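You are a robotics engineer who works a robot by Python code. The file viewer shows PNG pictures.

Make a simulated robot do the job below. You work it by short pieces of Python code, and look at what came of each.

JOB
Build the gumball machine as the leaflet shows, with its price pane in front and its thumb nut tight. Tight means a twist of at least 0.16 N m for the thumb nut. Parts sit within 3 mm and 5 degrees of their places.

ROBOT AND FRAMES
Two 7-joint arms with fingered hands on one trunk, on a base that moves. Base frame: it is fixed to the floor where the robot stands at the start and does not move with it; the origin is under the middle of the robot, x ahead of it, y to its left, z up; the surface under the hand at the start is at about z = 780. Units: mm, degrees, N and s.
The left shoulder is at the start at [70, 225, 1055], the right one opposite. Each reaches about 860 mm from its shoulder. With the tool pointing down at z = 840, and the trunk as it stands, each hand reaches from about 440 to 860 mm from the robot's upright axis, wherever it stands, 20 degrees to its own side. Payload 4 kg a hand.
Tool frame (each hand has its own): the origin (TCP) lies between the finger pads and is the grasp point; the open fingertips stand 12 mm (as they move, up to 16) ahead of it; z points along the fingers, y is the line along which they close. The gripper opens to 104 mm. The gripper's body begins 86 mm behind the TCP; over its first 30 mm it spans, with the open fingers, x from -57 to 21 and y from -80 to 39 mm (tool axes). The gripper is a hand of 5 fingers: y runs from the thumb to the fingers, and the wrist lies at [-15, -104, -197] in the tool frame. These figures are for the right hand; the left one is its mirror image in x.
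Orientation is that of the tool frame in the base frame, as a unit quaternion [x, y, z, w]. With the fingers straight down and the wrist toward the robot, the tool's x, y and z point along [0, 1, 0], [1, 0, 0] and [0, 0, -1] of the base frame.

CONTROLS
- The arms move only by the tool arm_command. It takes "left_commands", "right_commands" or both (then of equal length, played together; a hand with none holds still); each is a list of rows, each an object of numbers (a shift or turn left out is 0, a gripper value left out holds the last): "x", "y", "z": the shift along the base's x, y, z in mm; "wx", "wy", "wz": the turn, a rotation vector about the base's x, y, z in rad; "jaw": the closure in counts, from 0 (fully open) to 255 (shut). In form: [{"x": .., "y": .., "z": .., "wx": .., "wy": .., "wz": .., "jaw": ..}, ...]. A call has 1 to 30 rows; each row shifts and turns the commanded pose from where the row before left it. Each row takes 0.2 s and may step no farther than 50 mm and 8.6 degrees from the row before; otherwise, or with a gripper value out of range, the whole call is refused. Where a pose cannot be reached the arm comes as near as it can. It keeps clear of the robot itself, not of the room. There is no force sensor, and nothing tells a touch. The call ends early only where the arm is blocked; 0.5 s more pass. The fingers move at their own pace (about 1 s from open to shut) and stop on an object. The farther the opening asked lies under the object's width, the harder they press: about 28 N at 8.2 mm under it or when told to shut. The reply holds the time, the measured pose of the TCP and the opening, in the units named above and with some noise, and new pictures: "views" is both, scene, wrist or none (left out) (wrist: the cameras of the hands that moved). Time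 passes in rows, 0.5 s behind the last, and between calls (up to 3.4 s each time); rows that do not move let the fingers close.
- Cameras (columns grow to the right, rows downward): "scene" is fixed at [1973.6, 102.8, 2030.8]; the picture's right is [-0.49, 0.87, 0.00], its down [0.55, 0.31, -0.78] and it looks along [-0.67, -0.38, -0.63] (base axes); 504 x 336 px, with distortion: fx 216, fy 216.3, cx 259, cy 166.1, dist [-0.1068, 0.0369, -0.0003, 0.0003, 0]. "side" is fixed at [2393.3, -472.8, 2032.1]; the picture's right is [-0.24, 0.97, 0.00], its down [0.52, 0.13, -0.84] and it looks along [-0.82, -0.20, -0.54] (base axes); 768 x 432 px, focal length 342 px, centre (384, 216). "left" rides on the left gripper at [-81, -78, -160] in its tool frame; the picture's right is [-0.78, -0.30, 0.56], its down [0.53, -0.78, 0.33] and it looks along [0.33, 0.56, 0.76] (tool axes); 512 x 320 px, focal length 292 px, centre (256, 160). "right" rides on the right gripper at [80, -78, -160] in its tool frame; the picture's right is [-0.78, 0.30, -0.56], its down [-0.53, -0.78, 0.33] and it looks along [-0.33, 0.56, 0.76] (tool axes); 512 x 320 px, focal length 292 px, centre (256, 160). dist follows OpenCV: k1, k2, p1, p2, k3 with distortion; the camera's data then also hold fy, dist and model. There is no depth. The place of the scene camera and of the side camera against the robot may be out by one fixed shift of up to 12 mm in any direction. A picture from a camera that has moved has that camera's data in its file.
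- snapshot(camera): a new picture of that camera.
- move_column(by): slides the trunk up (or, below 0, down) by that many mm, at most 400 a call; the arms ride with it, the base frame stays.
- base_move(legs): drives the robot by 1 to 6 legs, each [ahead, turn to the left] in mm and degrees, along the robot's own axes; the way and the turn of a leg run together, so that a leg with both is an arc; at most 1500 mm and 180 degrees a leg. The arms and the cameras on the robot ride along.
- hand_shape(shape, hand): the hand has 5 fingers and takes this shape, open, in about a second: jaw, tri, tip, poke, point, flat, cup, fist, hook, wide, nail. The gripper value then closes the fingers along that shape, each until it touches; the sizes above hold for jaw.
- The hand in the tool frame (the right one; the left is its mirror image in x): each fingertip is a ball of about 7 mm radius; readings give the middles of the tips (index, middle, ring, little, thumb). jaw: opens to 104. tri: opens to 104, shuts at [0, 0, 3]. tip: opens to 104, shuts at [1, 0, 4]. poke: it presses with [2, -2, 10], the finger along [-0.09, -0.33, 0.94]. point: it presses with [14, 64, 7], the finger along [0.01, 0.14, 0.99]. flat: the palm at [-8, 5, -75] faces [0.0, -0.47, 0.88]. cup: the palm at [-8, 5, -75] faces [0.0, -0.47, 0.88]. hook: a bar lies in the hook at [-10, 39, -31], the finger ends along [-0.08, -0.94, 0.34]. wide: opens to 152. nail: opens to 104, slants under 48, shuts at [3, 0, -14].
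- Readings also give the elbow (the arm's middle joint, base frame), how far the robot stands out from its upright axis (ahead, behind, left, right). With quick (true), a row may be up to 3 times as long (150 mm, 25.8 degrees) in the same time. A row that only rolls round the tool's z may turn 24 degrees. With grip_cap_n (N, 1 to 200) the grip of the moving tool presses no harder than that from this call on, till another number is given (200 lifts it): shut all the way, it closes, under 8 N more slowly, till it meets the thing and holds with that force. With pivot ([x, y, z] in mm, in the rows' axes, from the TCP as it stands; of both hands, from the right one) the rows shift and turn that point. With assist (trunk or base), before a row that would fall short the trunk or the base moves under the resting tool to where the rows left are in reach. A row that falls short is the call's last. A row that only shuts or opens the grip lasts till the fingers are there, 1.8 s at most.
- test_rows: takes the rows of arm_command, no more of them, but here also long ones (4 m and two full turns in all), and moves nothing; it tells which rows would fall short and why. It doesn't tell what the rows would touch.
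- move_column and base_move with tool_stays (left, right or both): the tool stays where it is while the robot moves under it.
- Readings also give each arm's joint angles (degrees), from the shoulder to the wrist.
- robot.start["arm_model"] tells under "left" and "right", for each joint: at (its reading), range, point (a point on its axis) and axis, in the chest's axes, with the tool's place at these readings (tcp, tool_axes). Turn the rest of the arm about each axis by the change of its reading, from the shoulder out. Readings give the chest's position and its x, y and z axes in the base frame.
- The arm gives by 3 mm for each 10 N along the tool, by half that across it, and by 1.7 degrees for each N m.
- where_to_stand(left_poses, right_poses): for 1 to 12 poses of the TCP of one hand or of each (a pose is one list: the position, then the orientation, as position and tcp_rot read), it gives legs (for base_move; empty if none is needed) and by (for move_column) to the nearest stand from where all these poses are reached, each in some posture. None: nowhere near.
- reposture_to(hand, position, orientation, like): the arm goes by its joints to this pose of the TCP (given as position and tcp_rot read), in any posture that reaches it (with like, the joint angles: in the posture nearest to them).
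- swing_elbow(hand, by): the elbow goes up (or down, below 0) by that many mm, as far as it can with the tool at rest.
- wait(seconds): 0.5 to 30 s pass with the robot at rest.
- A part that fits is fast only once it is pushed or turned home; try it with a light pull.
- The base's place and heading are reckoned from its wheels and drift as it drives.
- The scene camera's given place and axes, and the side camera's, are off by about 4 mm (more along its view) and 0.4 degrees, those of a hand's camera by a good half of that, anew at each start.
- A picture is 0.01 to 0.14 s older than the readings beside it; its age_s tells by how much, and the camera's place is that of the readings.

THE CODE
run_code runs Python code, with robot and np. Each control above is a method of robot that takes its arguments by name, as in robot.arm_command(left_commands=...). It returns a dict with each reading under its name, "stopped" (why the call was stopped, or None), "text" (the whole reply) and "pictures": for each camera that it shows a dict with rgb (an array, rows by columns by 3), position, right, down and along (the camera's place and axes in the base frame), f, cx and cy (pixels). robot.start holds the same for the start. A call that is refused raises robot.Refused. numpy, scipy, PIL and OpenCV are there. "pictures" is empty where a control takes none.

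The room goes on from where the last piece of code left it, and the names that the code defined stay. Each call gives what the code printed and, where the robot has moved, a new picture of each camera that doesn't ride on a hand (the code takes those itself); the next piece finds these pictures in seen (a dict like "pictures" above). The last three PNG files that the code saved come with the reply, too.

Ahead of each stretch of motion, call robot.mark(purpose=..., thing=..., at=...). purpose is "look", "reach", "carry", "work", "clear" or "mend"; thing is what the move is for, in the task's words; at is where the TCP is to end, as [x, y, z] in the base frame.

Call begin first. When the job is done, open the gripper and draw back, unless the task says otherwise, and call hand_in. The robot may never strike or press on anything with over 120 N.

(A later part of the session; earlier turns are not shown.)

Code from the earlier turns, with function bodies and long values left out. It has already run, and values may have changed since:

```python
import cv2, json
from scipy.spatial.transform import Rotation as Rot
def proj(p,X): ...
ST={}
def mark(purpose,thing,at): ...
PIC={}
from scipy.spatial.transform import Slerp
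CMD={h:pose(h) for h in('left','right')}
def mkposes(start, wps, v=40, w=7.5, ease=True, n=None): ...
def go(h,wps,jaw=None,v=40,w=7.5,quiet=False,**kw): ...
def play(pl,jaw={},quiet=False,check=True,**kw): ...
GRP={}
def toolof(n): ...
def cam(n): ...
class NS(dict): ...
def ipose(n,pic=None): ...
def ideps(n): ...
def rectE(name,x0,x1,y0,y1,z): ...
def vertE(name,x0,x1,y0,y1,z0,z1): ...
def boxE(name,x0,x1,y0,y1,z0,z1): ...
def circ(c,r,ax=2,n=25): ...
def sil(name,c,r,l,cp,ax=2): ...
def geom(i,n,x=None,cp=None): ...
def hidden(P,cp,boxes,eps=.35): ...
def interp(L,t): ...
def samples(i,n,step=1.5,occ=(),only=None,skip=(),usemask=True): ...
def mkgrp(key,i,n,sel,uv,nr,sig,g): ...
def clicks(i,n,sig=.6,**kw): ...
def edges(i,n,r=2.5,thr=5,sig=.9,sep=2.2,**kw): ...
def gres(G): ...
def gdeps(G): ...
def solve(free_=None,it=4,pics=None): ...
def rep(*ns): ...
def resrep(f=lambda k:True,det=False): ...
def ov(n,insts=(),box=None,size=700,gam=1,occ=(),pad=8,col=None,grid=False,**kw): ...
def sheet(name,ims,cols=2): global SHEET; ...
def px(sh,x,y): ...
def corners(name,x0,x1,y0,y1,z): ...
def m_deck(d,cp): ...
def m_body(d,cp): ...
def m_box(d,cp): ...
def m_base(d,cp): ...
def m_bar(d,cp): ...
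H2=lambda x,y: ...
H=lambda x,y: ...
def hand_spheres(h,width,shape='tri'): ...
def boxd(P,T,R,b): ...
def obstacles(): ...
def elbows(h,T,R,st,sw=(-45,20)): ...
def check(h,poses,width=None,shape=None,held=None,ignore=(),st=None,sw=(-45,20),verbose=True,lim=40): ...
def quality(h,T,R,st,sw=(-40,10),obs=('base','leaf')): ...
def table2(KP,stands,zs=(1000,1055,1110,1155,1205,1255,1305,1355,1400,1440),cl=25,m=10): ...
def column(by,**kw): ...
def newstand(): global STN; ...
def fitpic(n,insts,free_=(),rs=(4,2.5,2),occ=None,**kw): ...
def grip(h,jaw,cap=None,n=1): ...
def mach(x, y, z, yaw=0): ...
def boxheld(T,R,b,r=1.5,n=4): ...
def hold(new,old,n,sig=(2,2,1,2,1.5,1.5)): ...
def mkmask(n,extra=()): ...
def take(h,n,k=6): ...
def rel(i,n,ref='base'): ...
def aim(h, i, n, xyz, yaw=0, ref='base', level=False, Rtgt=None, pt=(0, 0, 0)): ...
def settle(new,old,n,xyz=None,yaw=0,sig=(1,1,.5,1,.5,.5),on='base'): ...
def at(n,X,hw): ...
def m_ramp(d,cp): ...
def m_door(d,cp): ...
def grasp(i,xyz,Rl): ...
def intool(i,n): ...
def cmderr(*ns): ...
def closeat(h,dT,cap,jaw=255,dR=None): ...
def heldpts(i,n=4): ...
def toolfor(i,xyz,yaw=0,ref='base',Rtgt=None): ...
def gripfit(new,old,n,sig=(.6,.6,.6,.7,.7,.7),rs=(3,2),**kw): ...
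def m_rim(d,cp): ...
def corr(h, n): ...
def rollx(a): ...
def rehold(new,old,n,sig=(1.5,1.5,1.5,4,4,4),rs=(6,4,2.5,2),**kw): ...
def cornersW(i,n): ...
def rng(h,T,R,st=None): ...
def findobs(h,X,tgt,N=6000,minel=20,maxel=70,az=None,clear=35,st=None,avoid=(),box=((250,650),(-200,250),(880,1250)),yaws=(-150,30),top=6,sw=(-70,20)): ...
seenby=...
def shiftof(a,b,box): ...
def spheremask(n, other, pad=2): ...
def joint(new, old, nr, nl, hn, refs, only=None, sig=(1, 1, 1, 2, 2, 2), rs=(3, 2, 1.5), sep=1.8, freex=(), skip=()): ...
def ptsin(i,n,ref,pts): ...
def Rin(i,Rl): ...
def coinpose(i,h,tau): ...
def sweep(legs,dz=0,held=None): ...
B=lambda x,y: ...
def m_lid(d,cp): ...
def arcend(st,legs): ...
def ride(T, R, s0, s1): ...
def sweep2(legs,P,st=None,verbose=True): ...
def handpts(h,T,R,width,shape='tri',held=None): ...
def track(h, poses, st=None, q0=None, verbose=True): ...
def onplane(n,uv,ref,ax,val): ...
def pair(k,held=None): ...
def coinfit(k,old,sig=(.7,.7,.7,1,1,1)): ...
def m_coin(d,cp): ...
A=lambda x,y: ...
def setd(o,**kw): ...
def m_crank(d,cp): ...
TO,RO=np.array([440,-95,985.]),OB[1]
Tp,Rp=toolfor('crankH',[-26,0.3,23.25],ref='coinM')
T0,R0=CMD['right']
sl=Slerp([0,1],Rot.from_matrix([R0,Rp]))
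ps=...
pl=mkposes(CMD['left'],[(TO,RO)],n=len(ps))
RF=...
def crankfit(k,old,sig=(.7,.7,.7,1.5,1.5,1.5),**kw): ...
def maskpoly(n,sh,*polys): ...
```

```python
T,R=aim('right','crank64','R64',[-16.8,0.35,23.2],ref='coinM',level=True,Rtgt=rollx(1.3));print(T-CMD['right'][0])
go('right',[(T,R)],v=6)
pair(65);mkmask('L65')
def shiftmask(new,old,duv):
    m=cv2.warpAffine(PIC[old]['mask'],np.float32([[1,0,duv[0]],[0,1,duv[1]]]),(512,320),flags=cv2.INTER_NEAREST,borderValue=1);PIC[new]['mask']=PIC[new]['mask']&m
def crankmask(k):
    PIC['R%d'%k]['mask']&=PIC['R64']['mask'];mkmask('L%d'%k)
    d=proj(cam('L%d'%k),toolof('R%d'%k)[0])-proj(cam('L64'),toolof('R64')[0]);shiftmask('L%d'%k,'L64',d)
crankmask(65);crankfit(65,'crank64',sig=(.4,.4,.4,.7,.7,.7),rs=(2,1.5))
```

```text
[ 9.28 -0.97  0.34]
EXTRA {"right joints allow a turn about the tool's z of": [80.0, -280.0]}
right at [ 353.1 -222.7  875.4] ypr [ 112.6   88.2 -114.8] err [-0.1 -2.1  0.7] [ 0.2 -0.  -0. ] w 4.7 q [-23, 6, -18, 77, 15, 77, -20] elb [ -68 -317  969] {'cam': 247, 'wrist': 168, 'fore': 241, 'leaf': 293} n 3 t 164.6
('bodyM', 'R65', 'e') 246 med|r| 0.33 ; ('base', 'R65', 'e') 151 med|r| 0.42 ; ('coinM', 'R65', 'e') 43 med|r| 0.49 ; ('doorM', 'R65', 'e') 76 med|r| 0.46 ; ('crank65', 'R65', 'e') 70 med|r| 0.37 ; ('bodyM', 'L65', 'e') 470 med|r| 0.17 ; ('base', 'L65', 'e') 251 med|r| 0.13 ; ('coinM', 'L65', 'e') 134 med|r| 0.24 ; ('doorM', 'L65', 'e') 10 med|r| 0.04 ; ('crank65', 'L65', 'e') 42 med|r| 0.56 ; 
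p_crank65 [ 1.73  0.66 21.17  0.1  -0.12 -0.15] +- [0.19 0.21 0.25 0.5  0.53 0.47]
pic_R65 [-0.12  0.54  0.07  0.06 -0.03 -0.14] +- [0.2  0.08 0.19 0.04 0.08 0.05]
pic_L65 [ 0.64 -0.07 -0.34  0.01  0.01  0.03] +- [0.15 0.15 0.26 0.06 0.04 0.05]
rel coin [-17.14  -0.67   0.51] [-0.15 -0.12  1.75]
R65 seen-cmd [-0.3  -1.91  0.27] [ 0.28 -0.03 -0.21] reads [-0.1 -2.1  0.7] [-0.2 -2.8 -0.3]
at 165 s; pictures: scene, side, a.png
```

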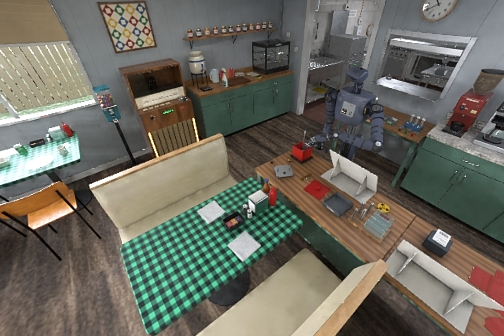

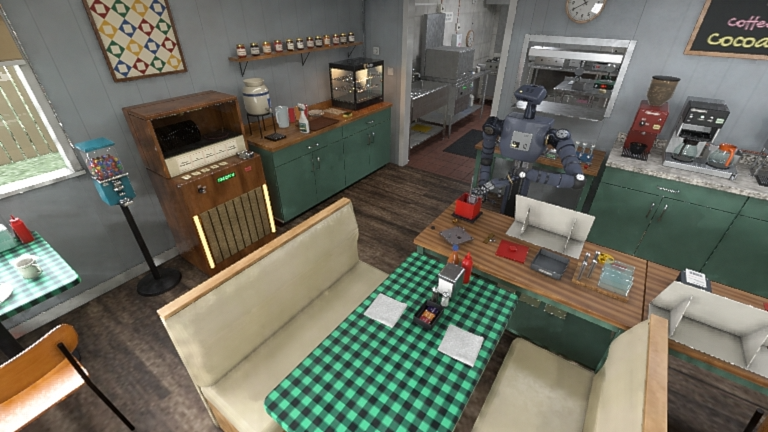

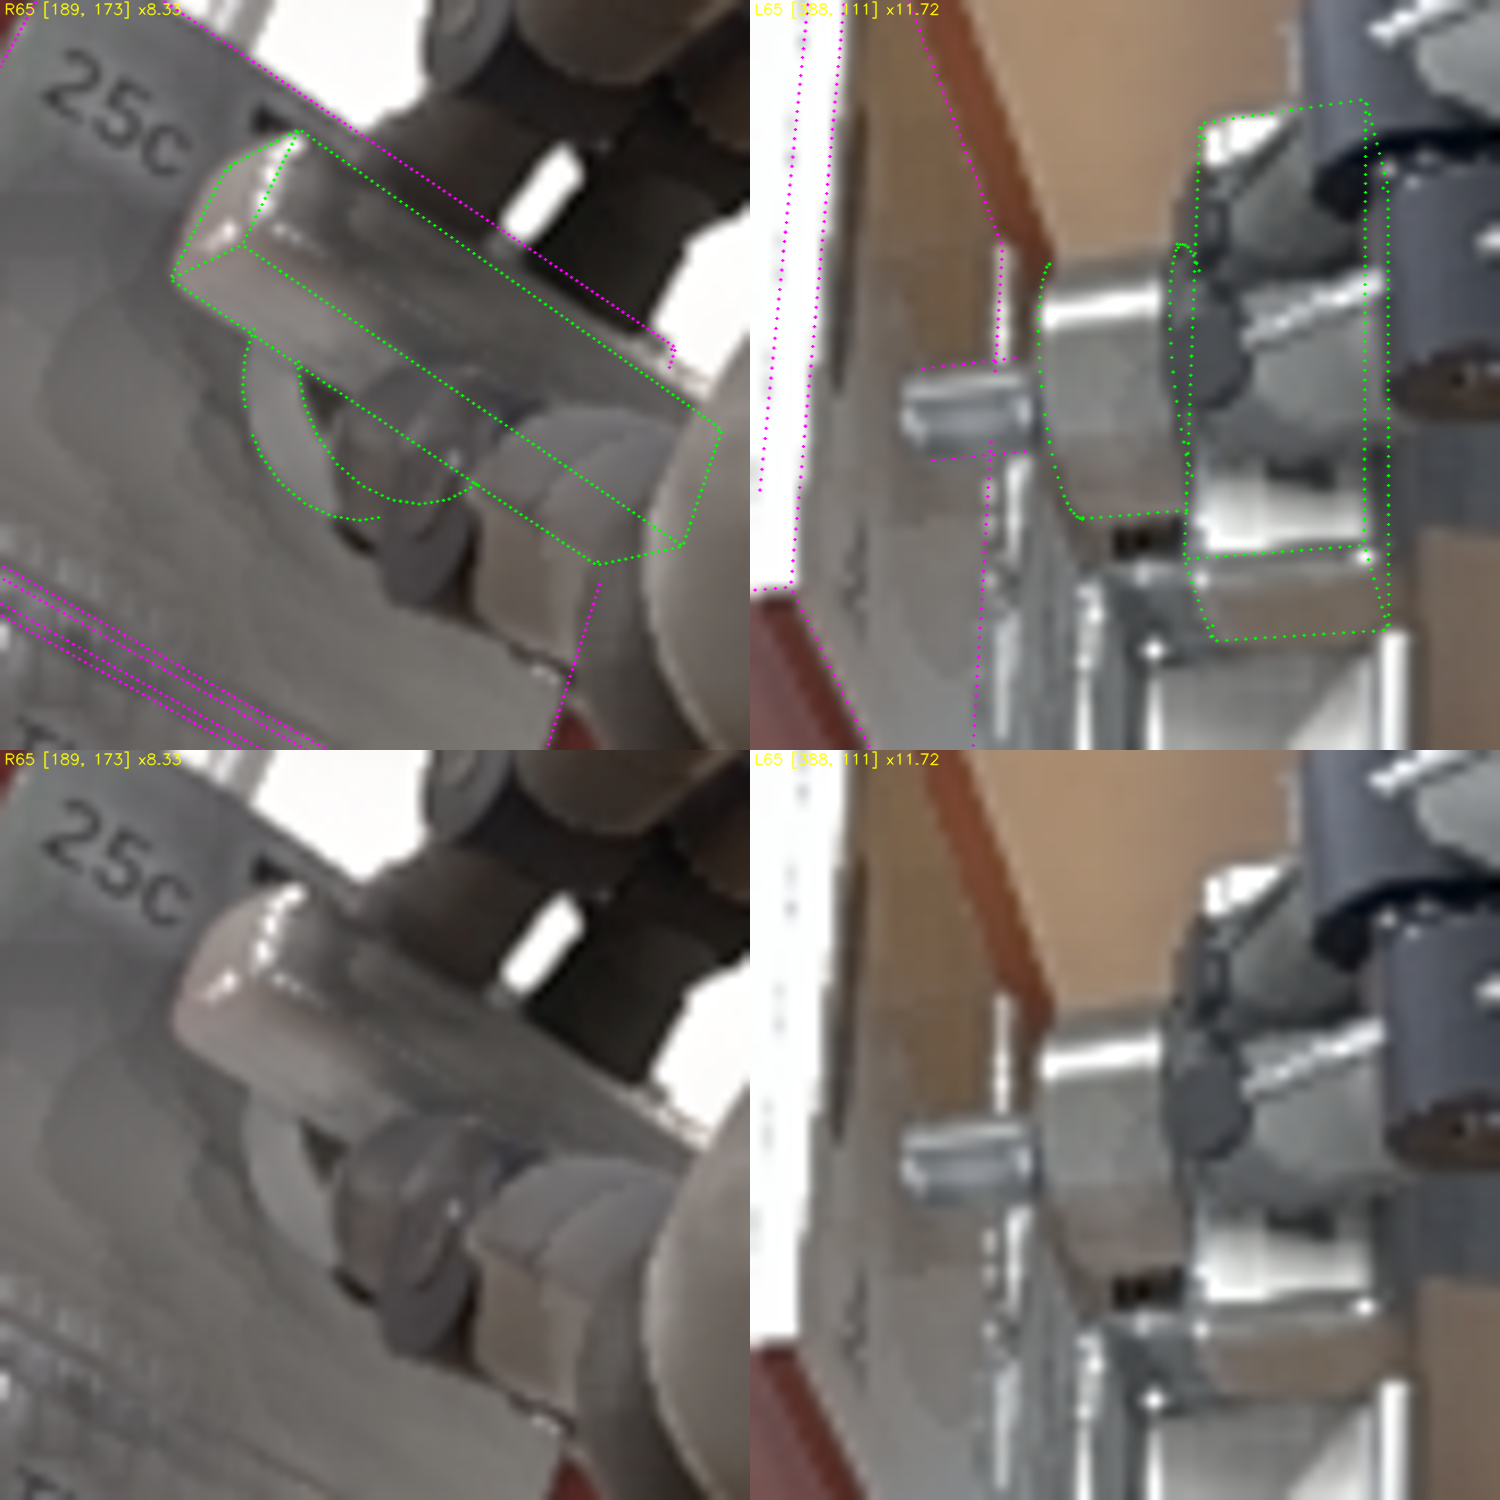

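```python
T,R=aim('right','crank65','R65',[-11.8,0.25,23.15],ref='coinM',level=True,Rtgt=rollx(1.5));d=T-CMD['right'][0];print(d)
play({'right':[(T+[-4.5,0,0],R),(T+[-2.5,0,0],R),(T,R)]})
pair(66);crankmask(66);crankfit(66,'crank65',sig=(.5,.5,.7,1,1,1),rs=(2,1.5))
print('body',shiftof('L65','L66',(265,150,385,215)),'base',shiftof('L65','L66',(295,225,440,265)),'deck',shiftof('L65','L66',(195,170,255,220)))
```

```text
[ 5.36  0.73 -0.59]
EXTRA {"right joints allow a turn about the tool's z of": [120.0, -320.0]}
right at [ 356.4 -221.4  874.3] ypr [  98.6   87.9 -100.3] err [-2.2 -1.5  0.2] [0.  0.2 0.3] w 4.7 q [-21, 9, -23, 77, 20, 77, -23] elb [ -54 -333  969] {'cam': 245, 'wrist': 165, 'fore': 239, 'leaf': 292} n 3 t 165.7
('bodyM', 'R66', 'e') 241 med|r| 0.31 ; ('base', 'R66', 'e') 150 med|r| 1.18 ; ('coinM', 'R66', 'e') 40 med|r| 0.31 ; ('doorM', 'R66', 'e') 72 med|r| 0.58 ; ('crank66', 'R66', 'e') 64 med|r| 0.36 ; ('bodyM', 'L66', 'e') 472 med|r| 0.17 ; ('base', 'L66', 'e') 252 med|r| 0.15 ; ('coinM', 'L66', 'e') 142 med|r| 0.34 ; ('doorM', 'L66', 'e') 10 med|r| 0.07 ; ('crank66', 'L66', 'e') 45 med|r| 0.69 ; 
p_crank66 [ 1.77  0.72 20.97 -0.44 -0.26 -1.18] +- [0.23 0.24 0.3  0.61 0.66 0.58]
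pic_R66 [-0.26 -0.14  0.66  0.05 -0.03 -0.17] +- [0.23 0.08 0.19 0.05 0.08 0.05]
pic_L66 [ 0.4   0.   -0.37  0.02 -0.    0.06] +- [0.15 0.15 0.27 0.06 0.04 0.05]
rel coin [-13.63   1.56   0.37] [-0.85 -0.11  0.9 ]
R66 seen-cmd [-1.88 -0.73  0.77] [0.1  0.17 0.11] reads [-2.2 -1.5  0.2] [-1.   0.3  0. ]
body [-0.48  0.07] base [-0.3  -0.03] deck [-0.03  0.04]
at 166 s; pictures: scene, side, a.png
```

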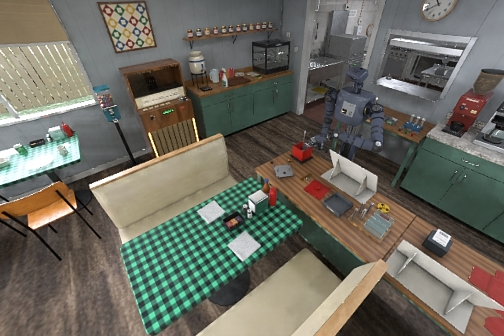

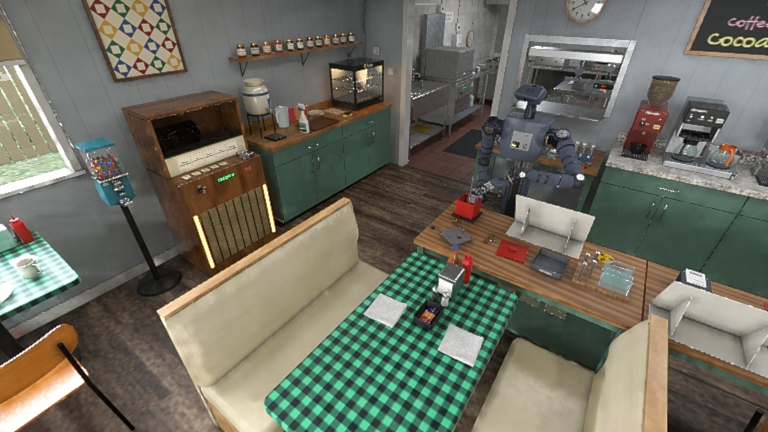

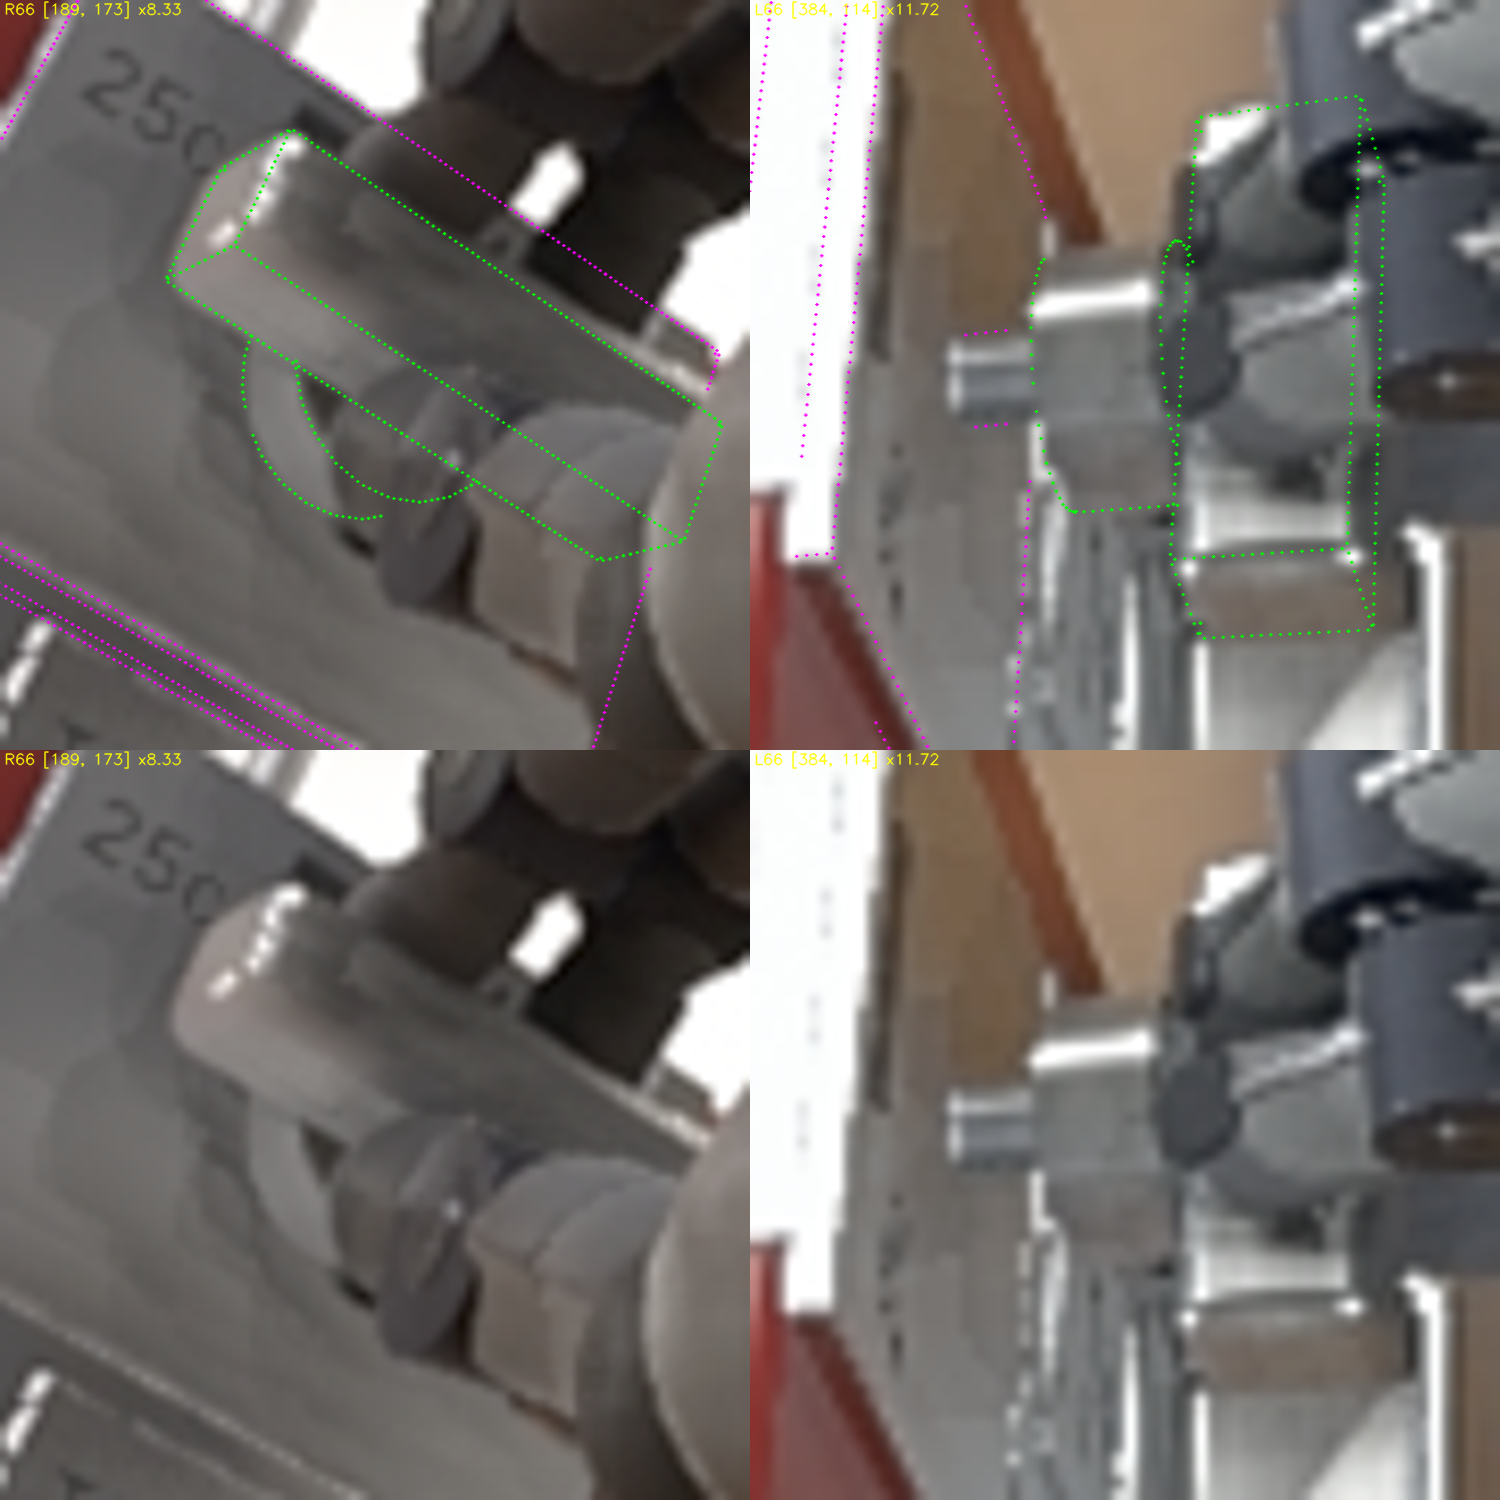

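```python
print('base corner',shiftof('L65','L66',(405,225,445,268)),'base left',shiftof('L65','L66',(290,228,330,255)),'rod top',shiftof('L65','L66',(228,0,275,40)),'body top back',shiftof('L65','L66',(258,170,300,200)),'body bottom front',shiftof('L65','L66',(385,215,416,242)),'plate',shiftof('L65','L66',(365,95,402,150)),'table',shiftof('L65','L66',(340,275,450,315)))
sheet('a.png',[ov('L65',[],box=(250,70,470,290),size=800,gam=.7),ov('L66',[],box=(250,70,470,290),size=800,gam=.7)],cols=2)
print(ST['left_fingertips'])
```

```text
base corner [-0.24  0.07] base left [-0.33 -0.26] rod top [-0.07  0.13] body top back [-0.2   0.09] body bottom front [-0.36 -0.02] plate [-0.47  0.13] table [-0.38  0.2 ]
[[-5.4, 57.7, 3.6], [10.7, 59.4, 3.9], [27.9, 59.8, -0.1], [42.7, 57.3, -18.7], [0.1, -59.7, 1.1]]
at 166 s; pictures: a.png
```

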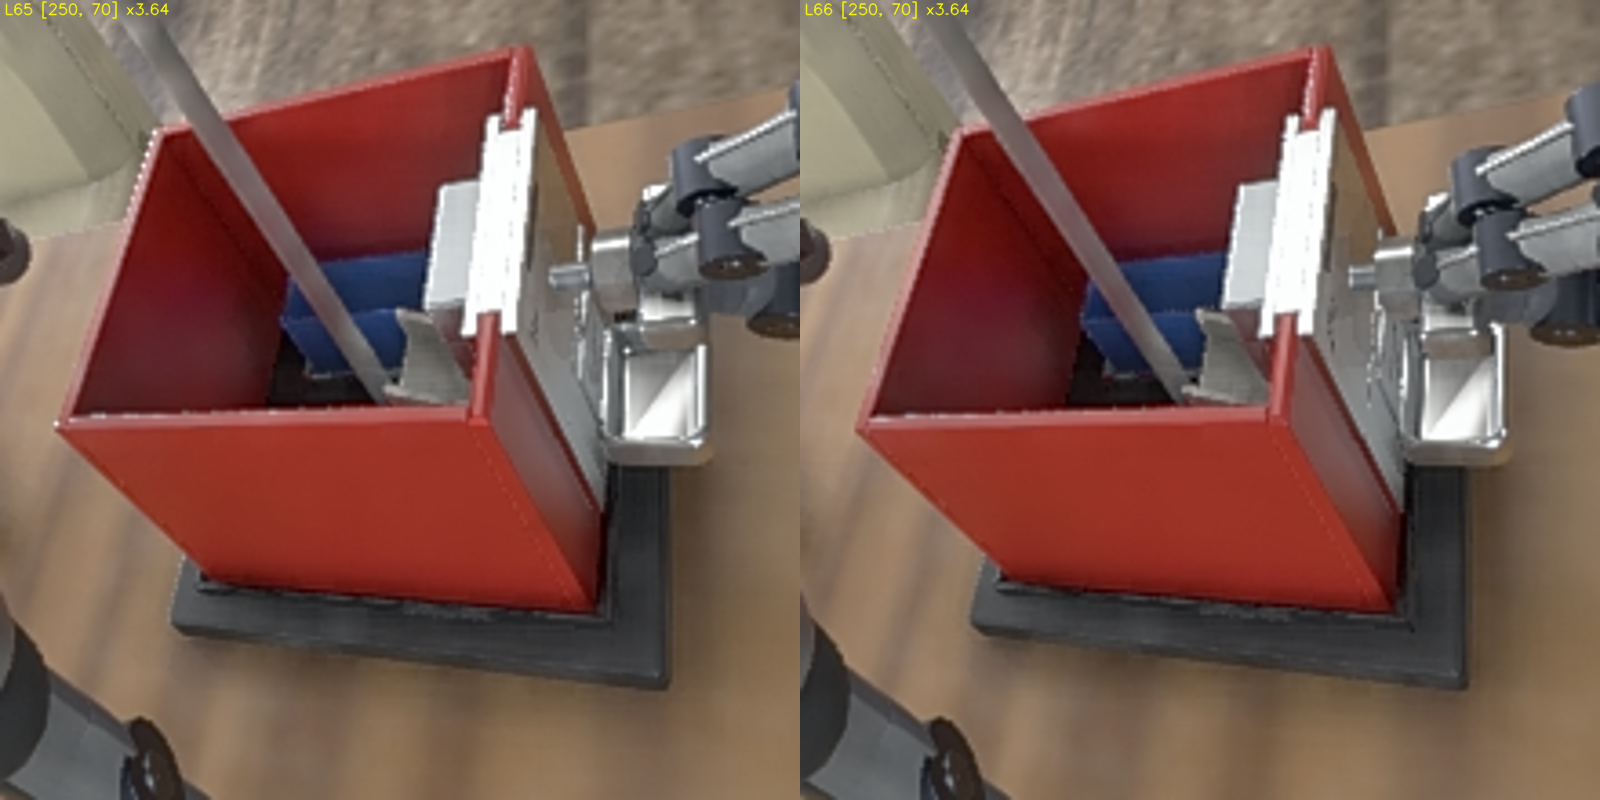

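```python
T,R=CMD['right'];Rm=ipose('coinM')[1]
play({'right':[(T+Rm@[1,-.8,-.3],R),(T+Rm@[3.2,-.8,-.3],R)]})
pair(67);crankmask(67);crankfit(67,'crank66',sig=(.5,.5,.7,1,1,1),rs=(2,1.5))
def moved(a,b):
    for nm,bx in dict(base=(405,225,445,268),rodtop=(228,0,275,40),bodyback=(258,170,300,200),plate=(365,95,392,150),table=(340,275,450,315),deck=(195,170,255,220)).items():
        try: print(nm,shiftof(a,b,bx).round(2),end=' ')
        except Exception: print(nm,'?',end=' ')
moved('L66','L67')
```

```text
EXTRA {"right joints allow a turn about the tool's z of": [110.0, -320.0]}
right at [ 359.4 -220.2  873.5] ypr [ 105.    88.  -106.8] err [-2.5  0.6 -0.3] [0.2 0.  0.2] w 4.7 q [-21, 9, -23, 76, 20, 77, -23] elb [ -56 -333  968] {'cam': 243, 'wrist': 162, 'fore': 235, 'leaf': 289} n 2 t 166.6
('bodyM', 'R67', 'e') 250 med|r| 0.25 ; ('base', 'R67', 'e') 150 med|r| 1.27 ; ('coinM', 'R67', 'e') 39 med|r| 0.35 ; ('doorM', 'R67', 'e') 69 med|r| 0.60 ; ('crank67', 'R67', 'e') 72 med|r| 0.20 ; ('bodyM', 'L67', 'e') 465 med|r| 0.18 ; ('base', 'L67', 'e') 255 med|r| 0.17 ; ('coinM', 'L67', 'e') 149 med|r| 0.33 ; ('doorM', 'L67', 'e') 10 med|r| 0.23 ; ('crank67', 'L67', 'e') 37 med|r| 0.17 ; 
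p_crank67 [ 1.89  1.   20.73 -0.31 -0.31 -0.98] +- [0.2  0.24 0.29 0.54 0.63 0.5 ]
pic_R67 [ 0.45 -0.54  0.73  0.   -0.03 -0.14] +- [0.23 0.08 0.19 0.05 0.08 0.05]
pic_L67 [ 0.45  0.   -0.33  0.03  0.    0.06] +- [0.15 0.15 0.27 0.06 0.04 0.05]
rel coin [-10.76   1.53   0.16] [-1.9  -0.58  0.62]
R67 seen-cmd [-1.96 -0.09  0.55] [0.11 0.05 0.03] reads [-2.5  0.6 -0.3] [-2.3  0.3 -0.1]
base [ 0.12 -0.2 ] rodtop [0.02 0.06] bodyback [0.1  0.08] plate [-0.    0.14] table [0.13 0.04] deck [0.04 0.05]
at 167 s; pictures: scene, side, a.png
```

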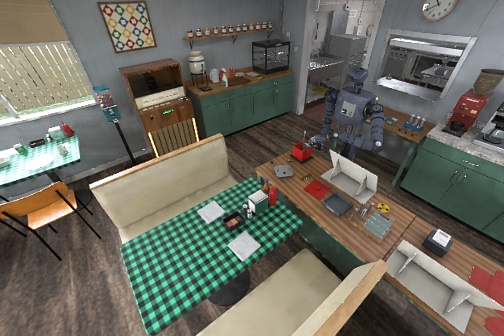

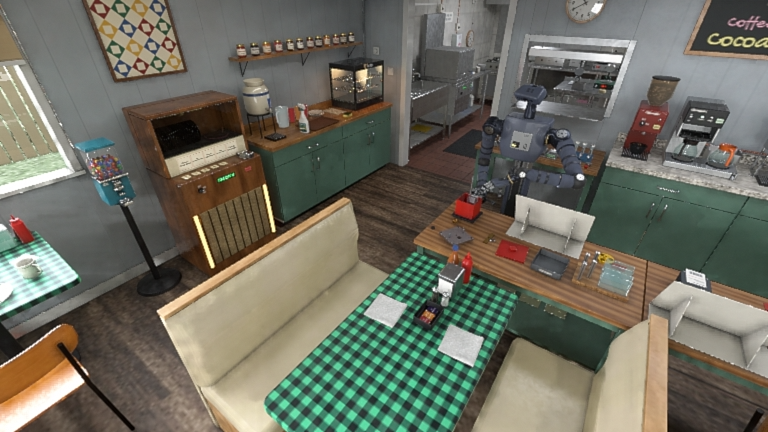

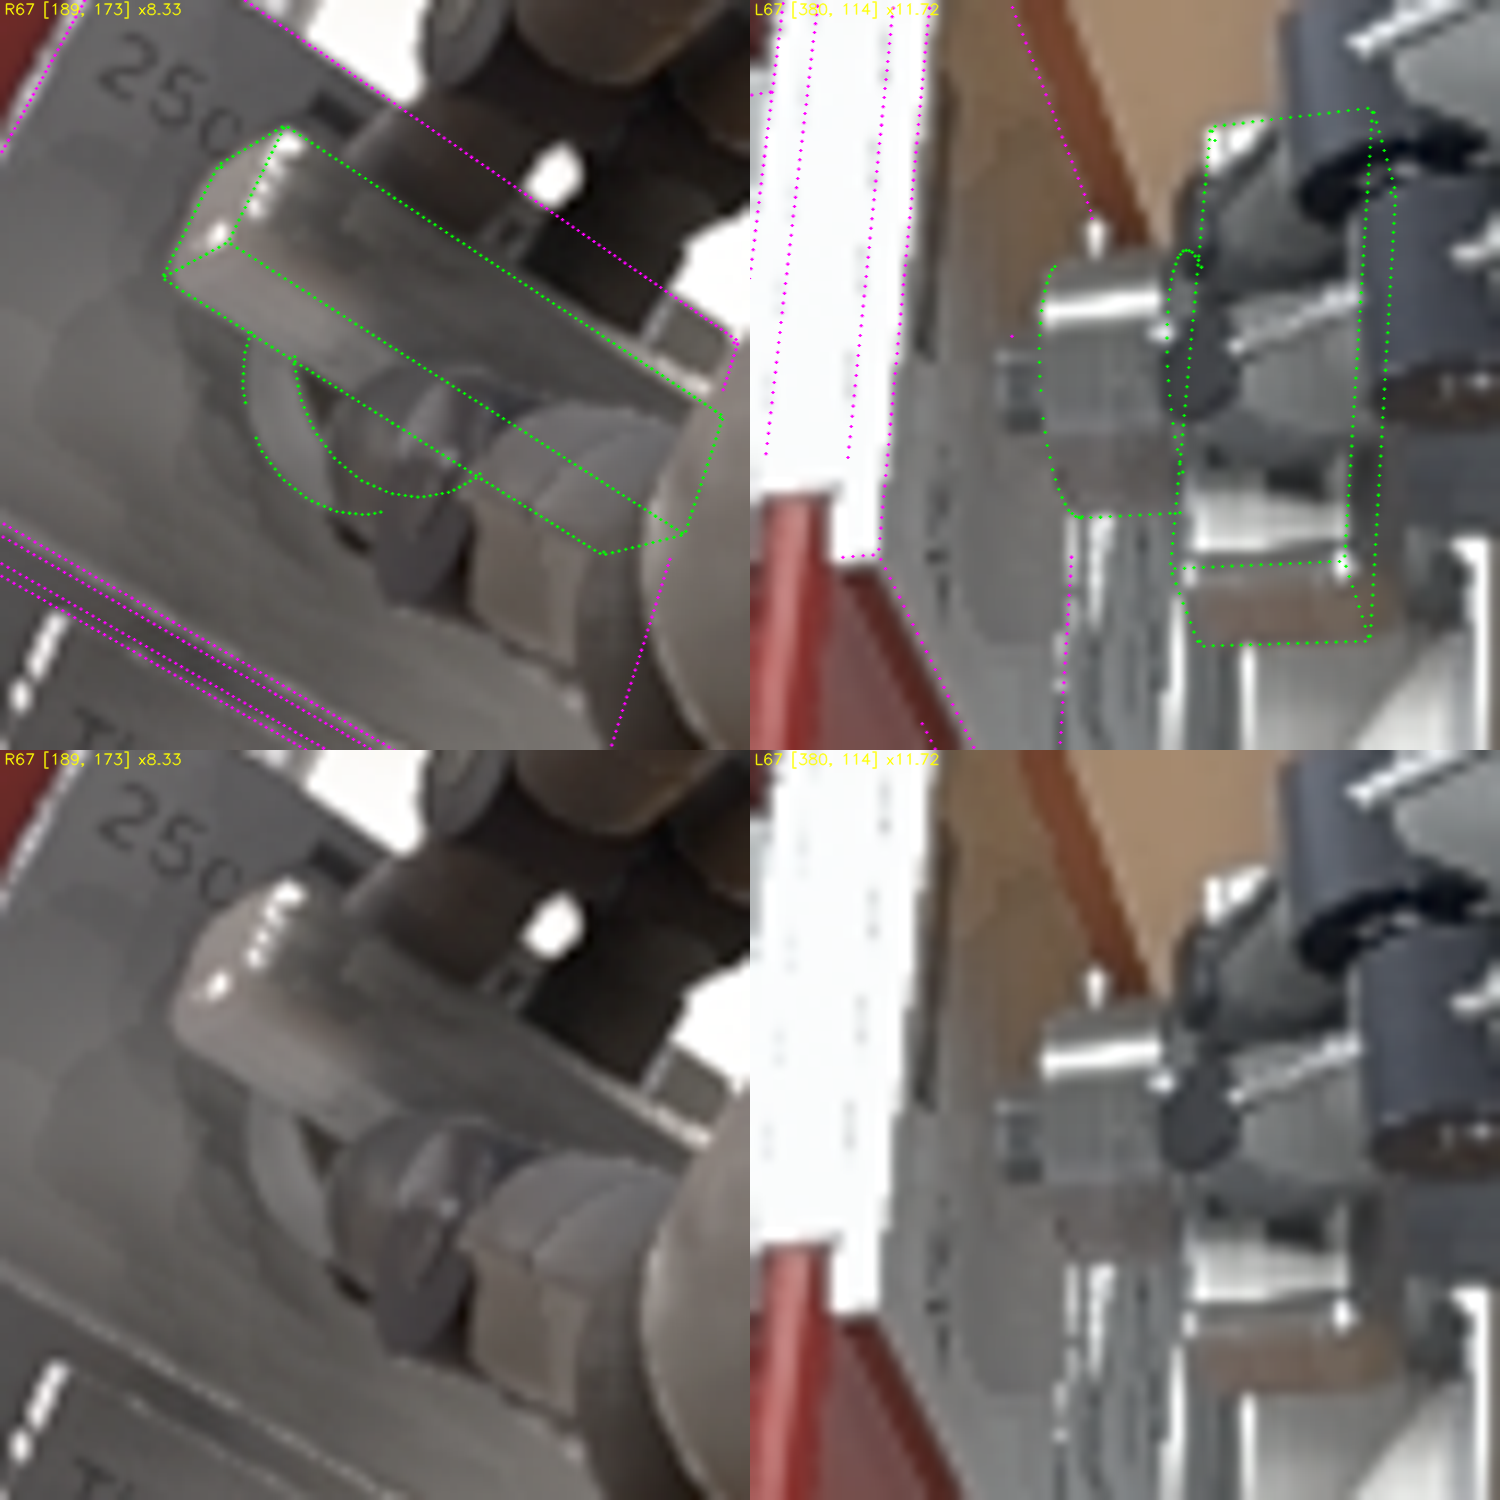

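```python
mark('work','crank',CMD['right'][0]+[5,0,0])
T,R=CMD['right']
play({'right':[(T+Rm@[2.3,-.1,0],R),(T+Rm@[4.5,-.2,0],R)]})
pair(68);crankmask(68);crankfit(68,'crank67',sig=(.5,.5,.7,1,1,1),rs=(2,1.5))
moved('L67','L68')
```

```text
EXTRA {"right joints allow a turn about the tool's z of": [110.0, -280.0]}
right at [ 363.7 -221.8  875.5] ypr [ 101.6   87.8 -103.3] err [-2.6 -0.8  1.7] [-0.1  0.1  0.3] w 4.7 q [-20, 9, -23, 76, 20, 77, -23] elb [ -51 -334  969] {'cam': 238, 'wrist': 158, 'fore': 231, 'leaf': 289} n 2 t 167.4
('bodyM', 'R68', 'e') 253 med|r| 0.24 ; ('base', 'R68', 'e') 149 med|r| 1.30 ; ('coinM', 'R68', 'e') 39 med|r| 0.41 ; ('doorM', 'R68', 'e') 69 med|r| 0.68 ; ('crank68', 'R68', 'e') 65 med|r| 0.19 ; ('bodyM', 'L68', 'e') 463 med|r| 0.17 ; ('base', 'L68', 'e') 253 med|r| 0.16 ; ('coinM', 'L68', 'e') 135 med|r| 0.37 ; ('doorM', 'L68', 'e') 10 med|r| 0.08 ; ('crank68', 'L68', 'e') 37 med|r| 0.41 ; 
p_crank68 [ 2.13  0.91 20.73  0.49  0.21  0.21] +- [0.22 0.25 0.31 0.56 0.64 0.58]
pic_R68 [ 0.08 -0.18 -0.47  0.1  -0.03 -0.12] +- [0.23 0.07 0.19 0.04 0.08 0.04]
pic_L68 [ 0.46  0.06 -0.32  0.02  0.01  0.04] +- [0.15 0.15 0.27 0.06 0.04 0.05]
rel coin [-6.79  1.07  0.14] [-1.6  -0.35  1.05]
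R68 seen-cmd [-2.5  -0.63  0.63] [0.06 0.05 0.12] reads [-2.6 -0.8  1.7] [-2.5 -0.1  0.5]
base [ 0.12 -0.19] rodtop [ 0.04 -0.13] bodyback [ 0.2  -0.21] plate [ 0.06 -0.15] table [ 0.15 -0.53] deck [-0.   -0.07]
at 167 s; pictures: scene, side, a.png
```

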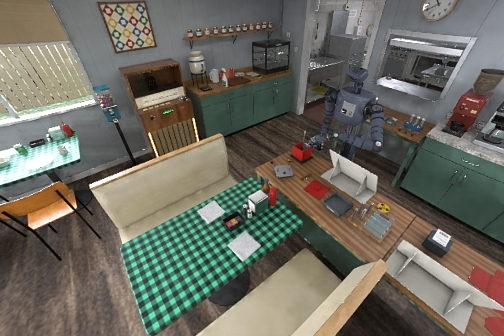

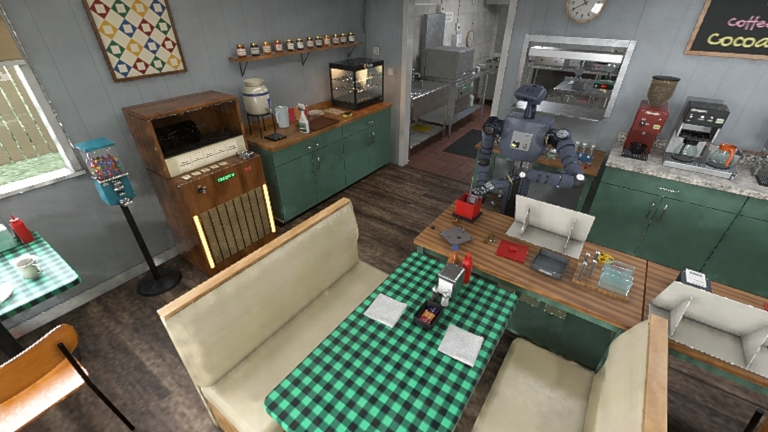

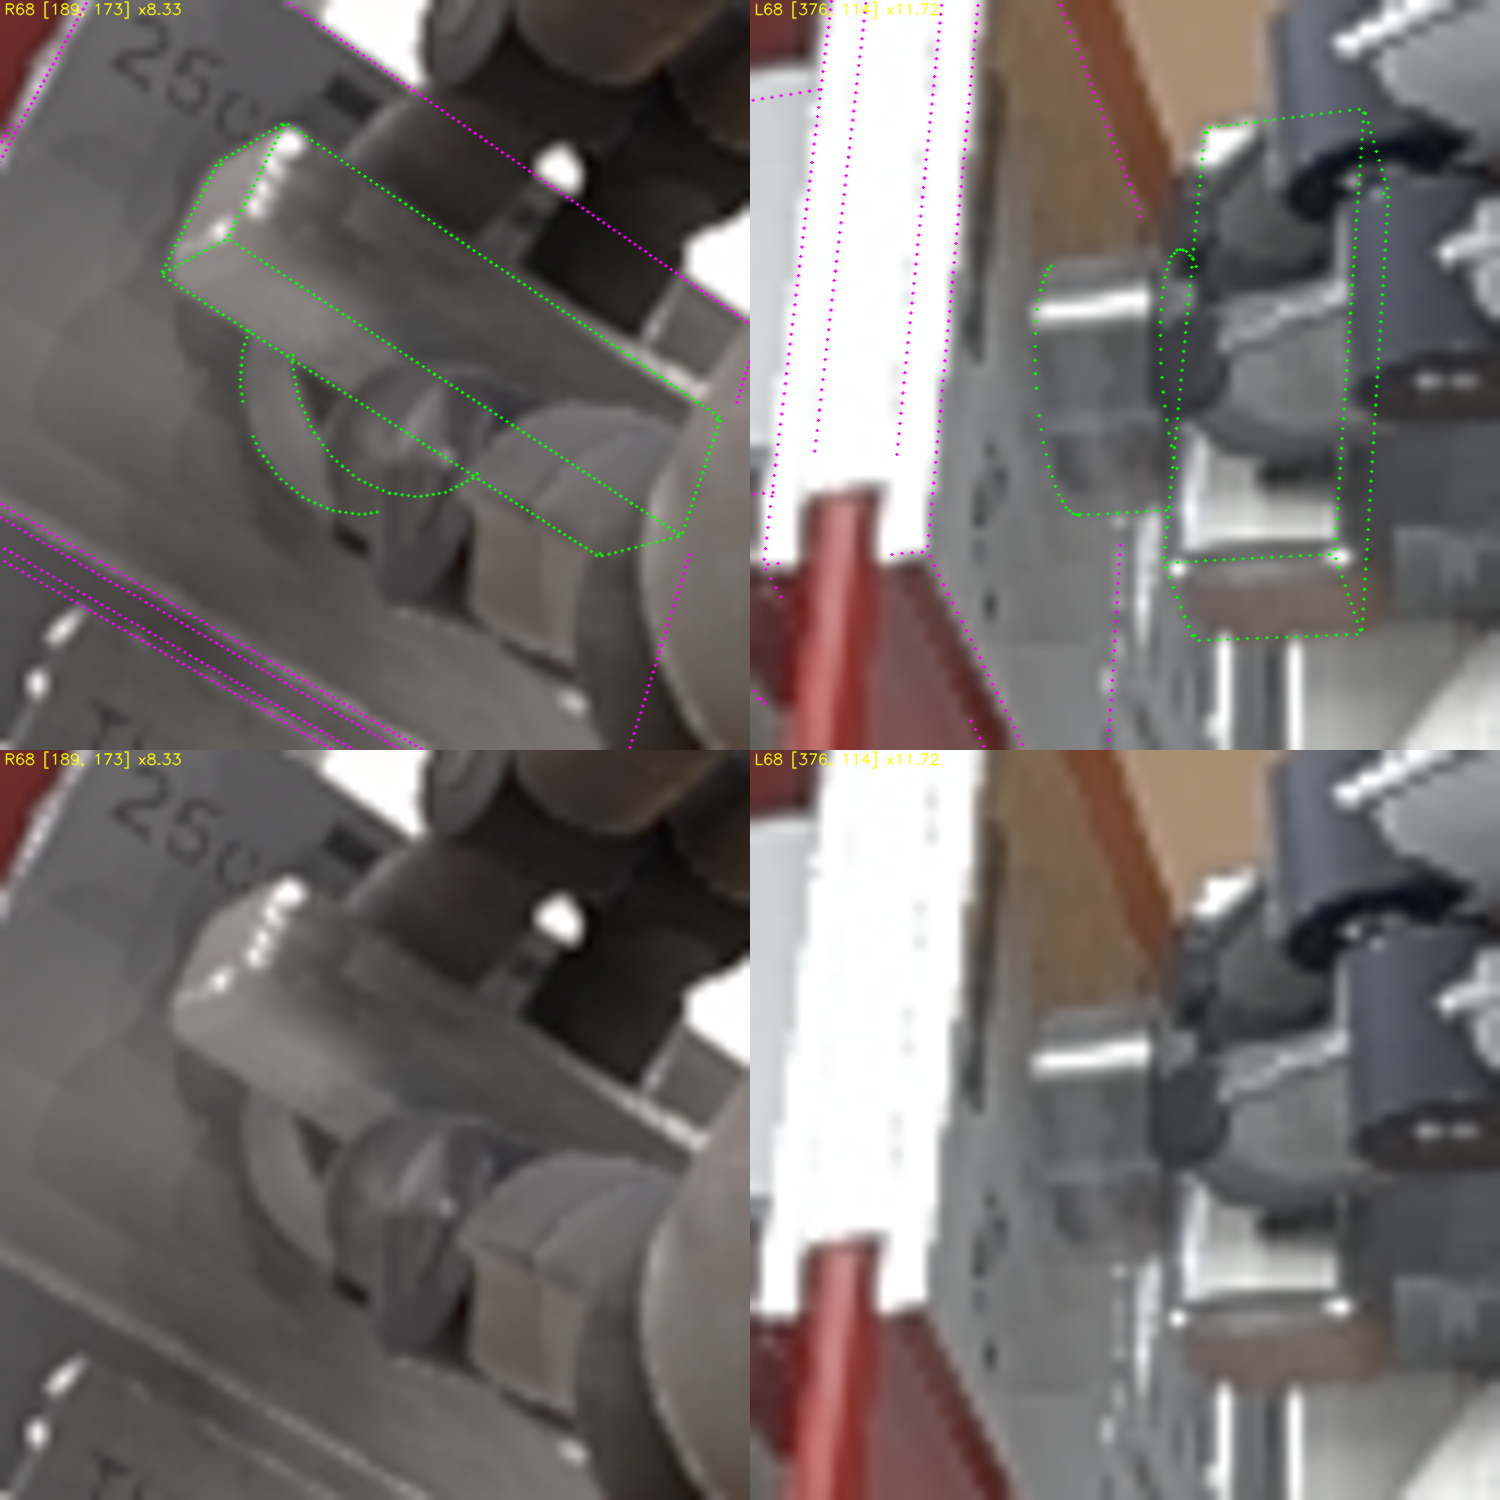

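```python
T,R=CMD['right']
play({'right':[(T+Rm@[1.3,0,0],R),(T+Rm@[2.6,0,0],R)]})
pair(69);crankmask(69);crankfit(69,'crank68',sig=(.5,.5,.7,1,1,1),rs=(2,1.5))
moved('L68','L69')
```

```text
EXTRA {"right joints allow a turn about the tool's z of": [100.0, -280.0]}
right at [ 364.  -221.8  875.8] ypr [ 104.8   87.9 -106.5] err [-4.9 -0.7  2. ] [0.1 0.  0.3] w 4.8 q [-20, 9, -23, 76, 20, 77, -23] elb [ -51 -333  966] {'cam': 238, 'wrist': 157, 'fore': 231, 'leaf': 289} n 2 t 167.9
('bodyM', 'R69', 'e') 253 med|r| 0.26 ; ('base', 'R69', 'e') 151 med|r| 1.38 ; ('coinM', 'R69', 'e') 41 med|r| 0.45 ; ('doorM', 'R69', 'e') 71 med|r| 0.59 ; ('crank69', 'R69', 'e') 60 med|r| 0.19 ; ('bodyM', 'L69', 'e') 462 med|r| 0.19 ; ('base', 'L69', 'e') 253 med|r| 0.17 ; ('coinM', 'L69', 'e') 141 med|r| 0.33 ; ('doorM', 'L69', 'e') 10 med|r| 0.19 ; ('crank69', 'L69', 'e') 29 med|r| 0.70 ; 
p_crank69 [ 1.96  0.87 20.85  0.28 -0.37  0.28] +- [0.23 0.28 0.36 0.58 0.68 0.64]
pic_R69 [-0.01 -0.15 -0.19  0.08 -0.03 -0.2 ] +- [0.23 0.07 0.19 0.05 0.08 0.05]
pic_L69 [ 0.54  0.1  -0.15  0.03  0.07  0.04] +- [0.15 0.15 0.27 0.06 0.05 0.05]
rel coin [-6.15  0.8   0.59] [-1.34 -0.72  1.38]
R69 seen-cmd [-4.59 -0.67  1.12] [0.12 0.02 0.08] reads [-4.9 -0.7  2. ] [-4.2 -0.4  0.6]
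base [-0.59  0.24] rodtop [-0.15  0.58] bodyback [-0.29  0.52] plate [-0.78  0.59] table [-0.36 -1.45] deck [-0.03  0.26]
at 168 s; pictures: scene, side, a.png
```

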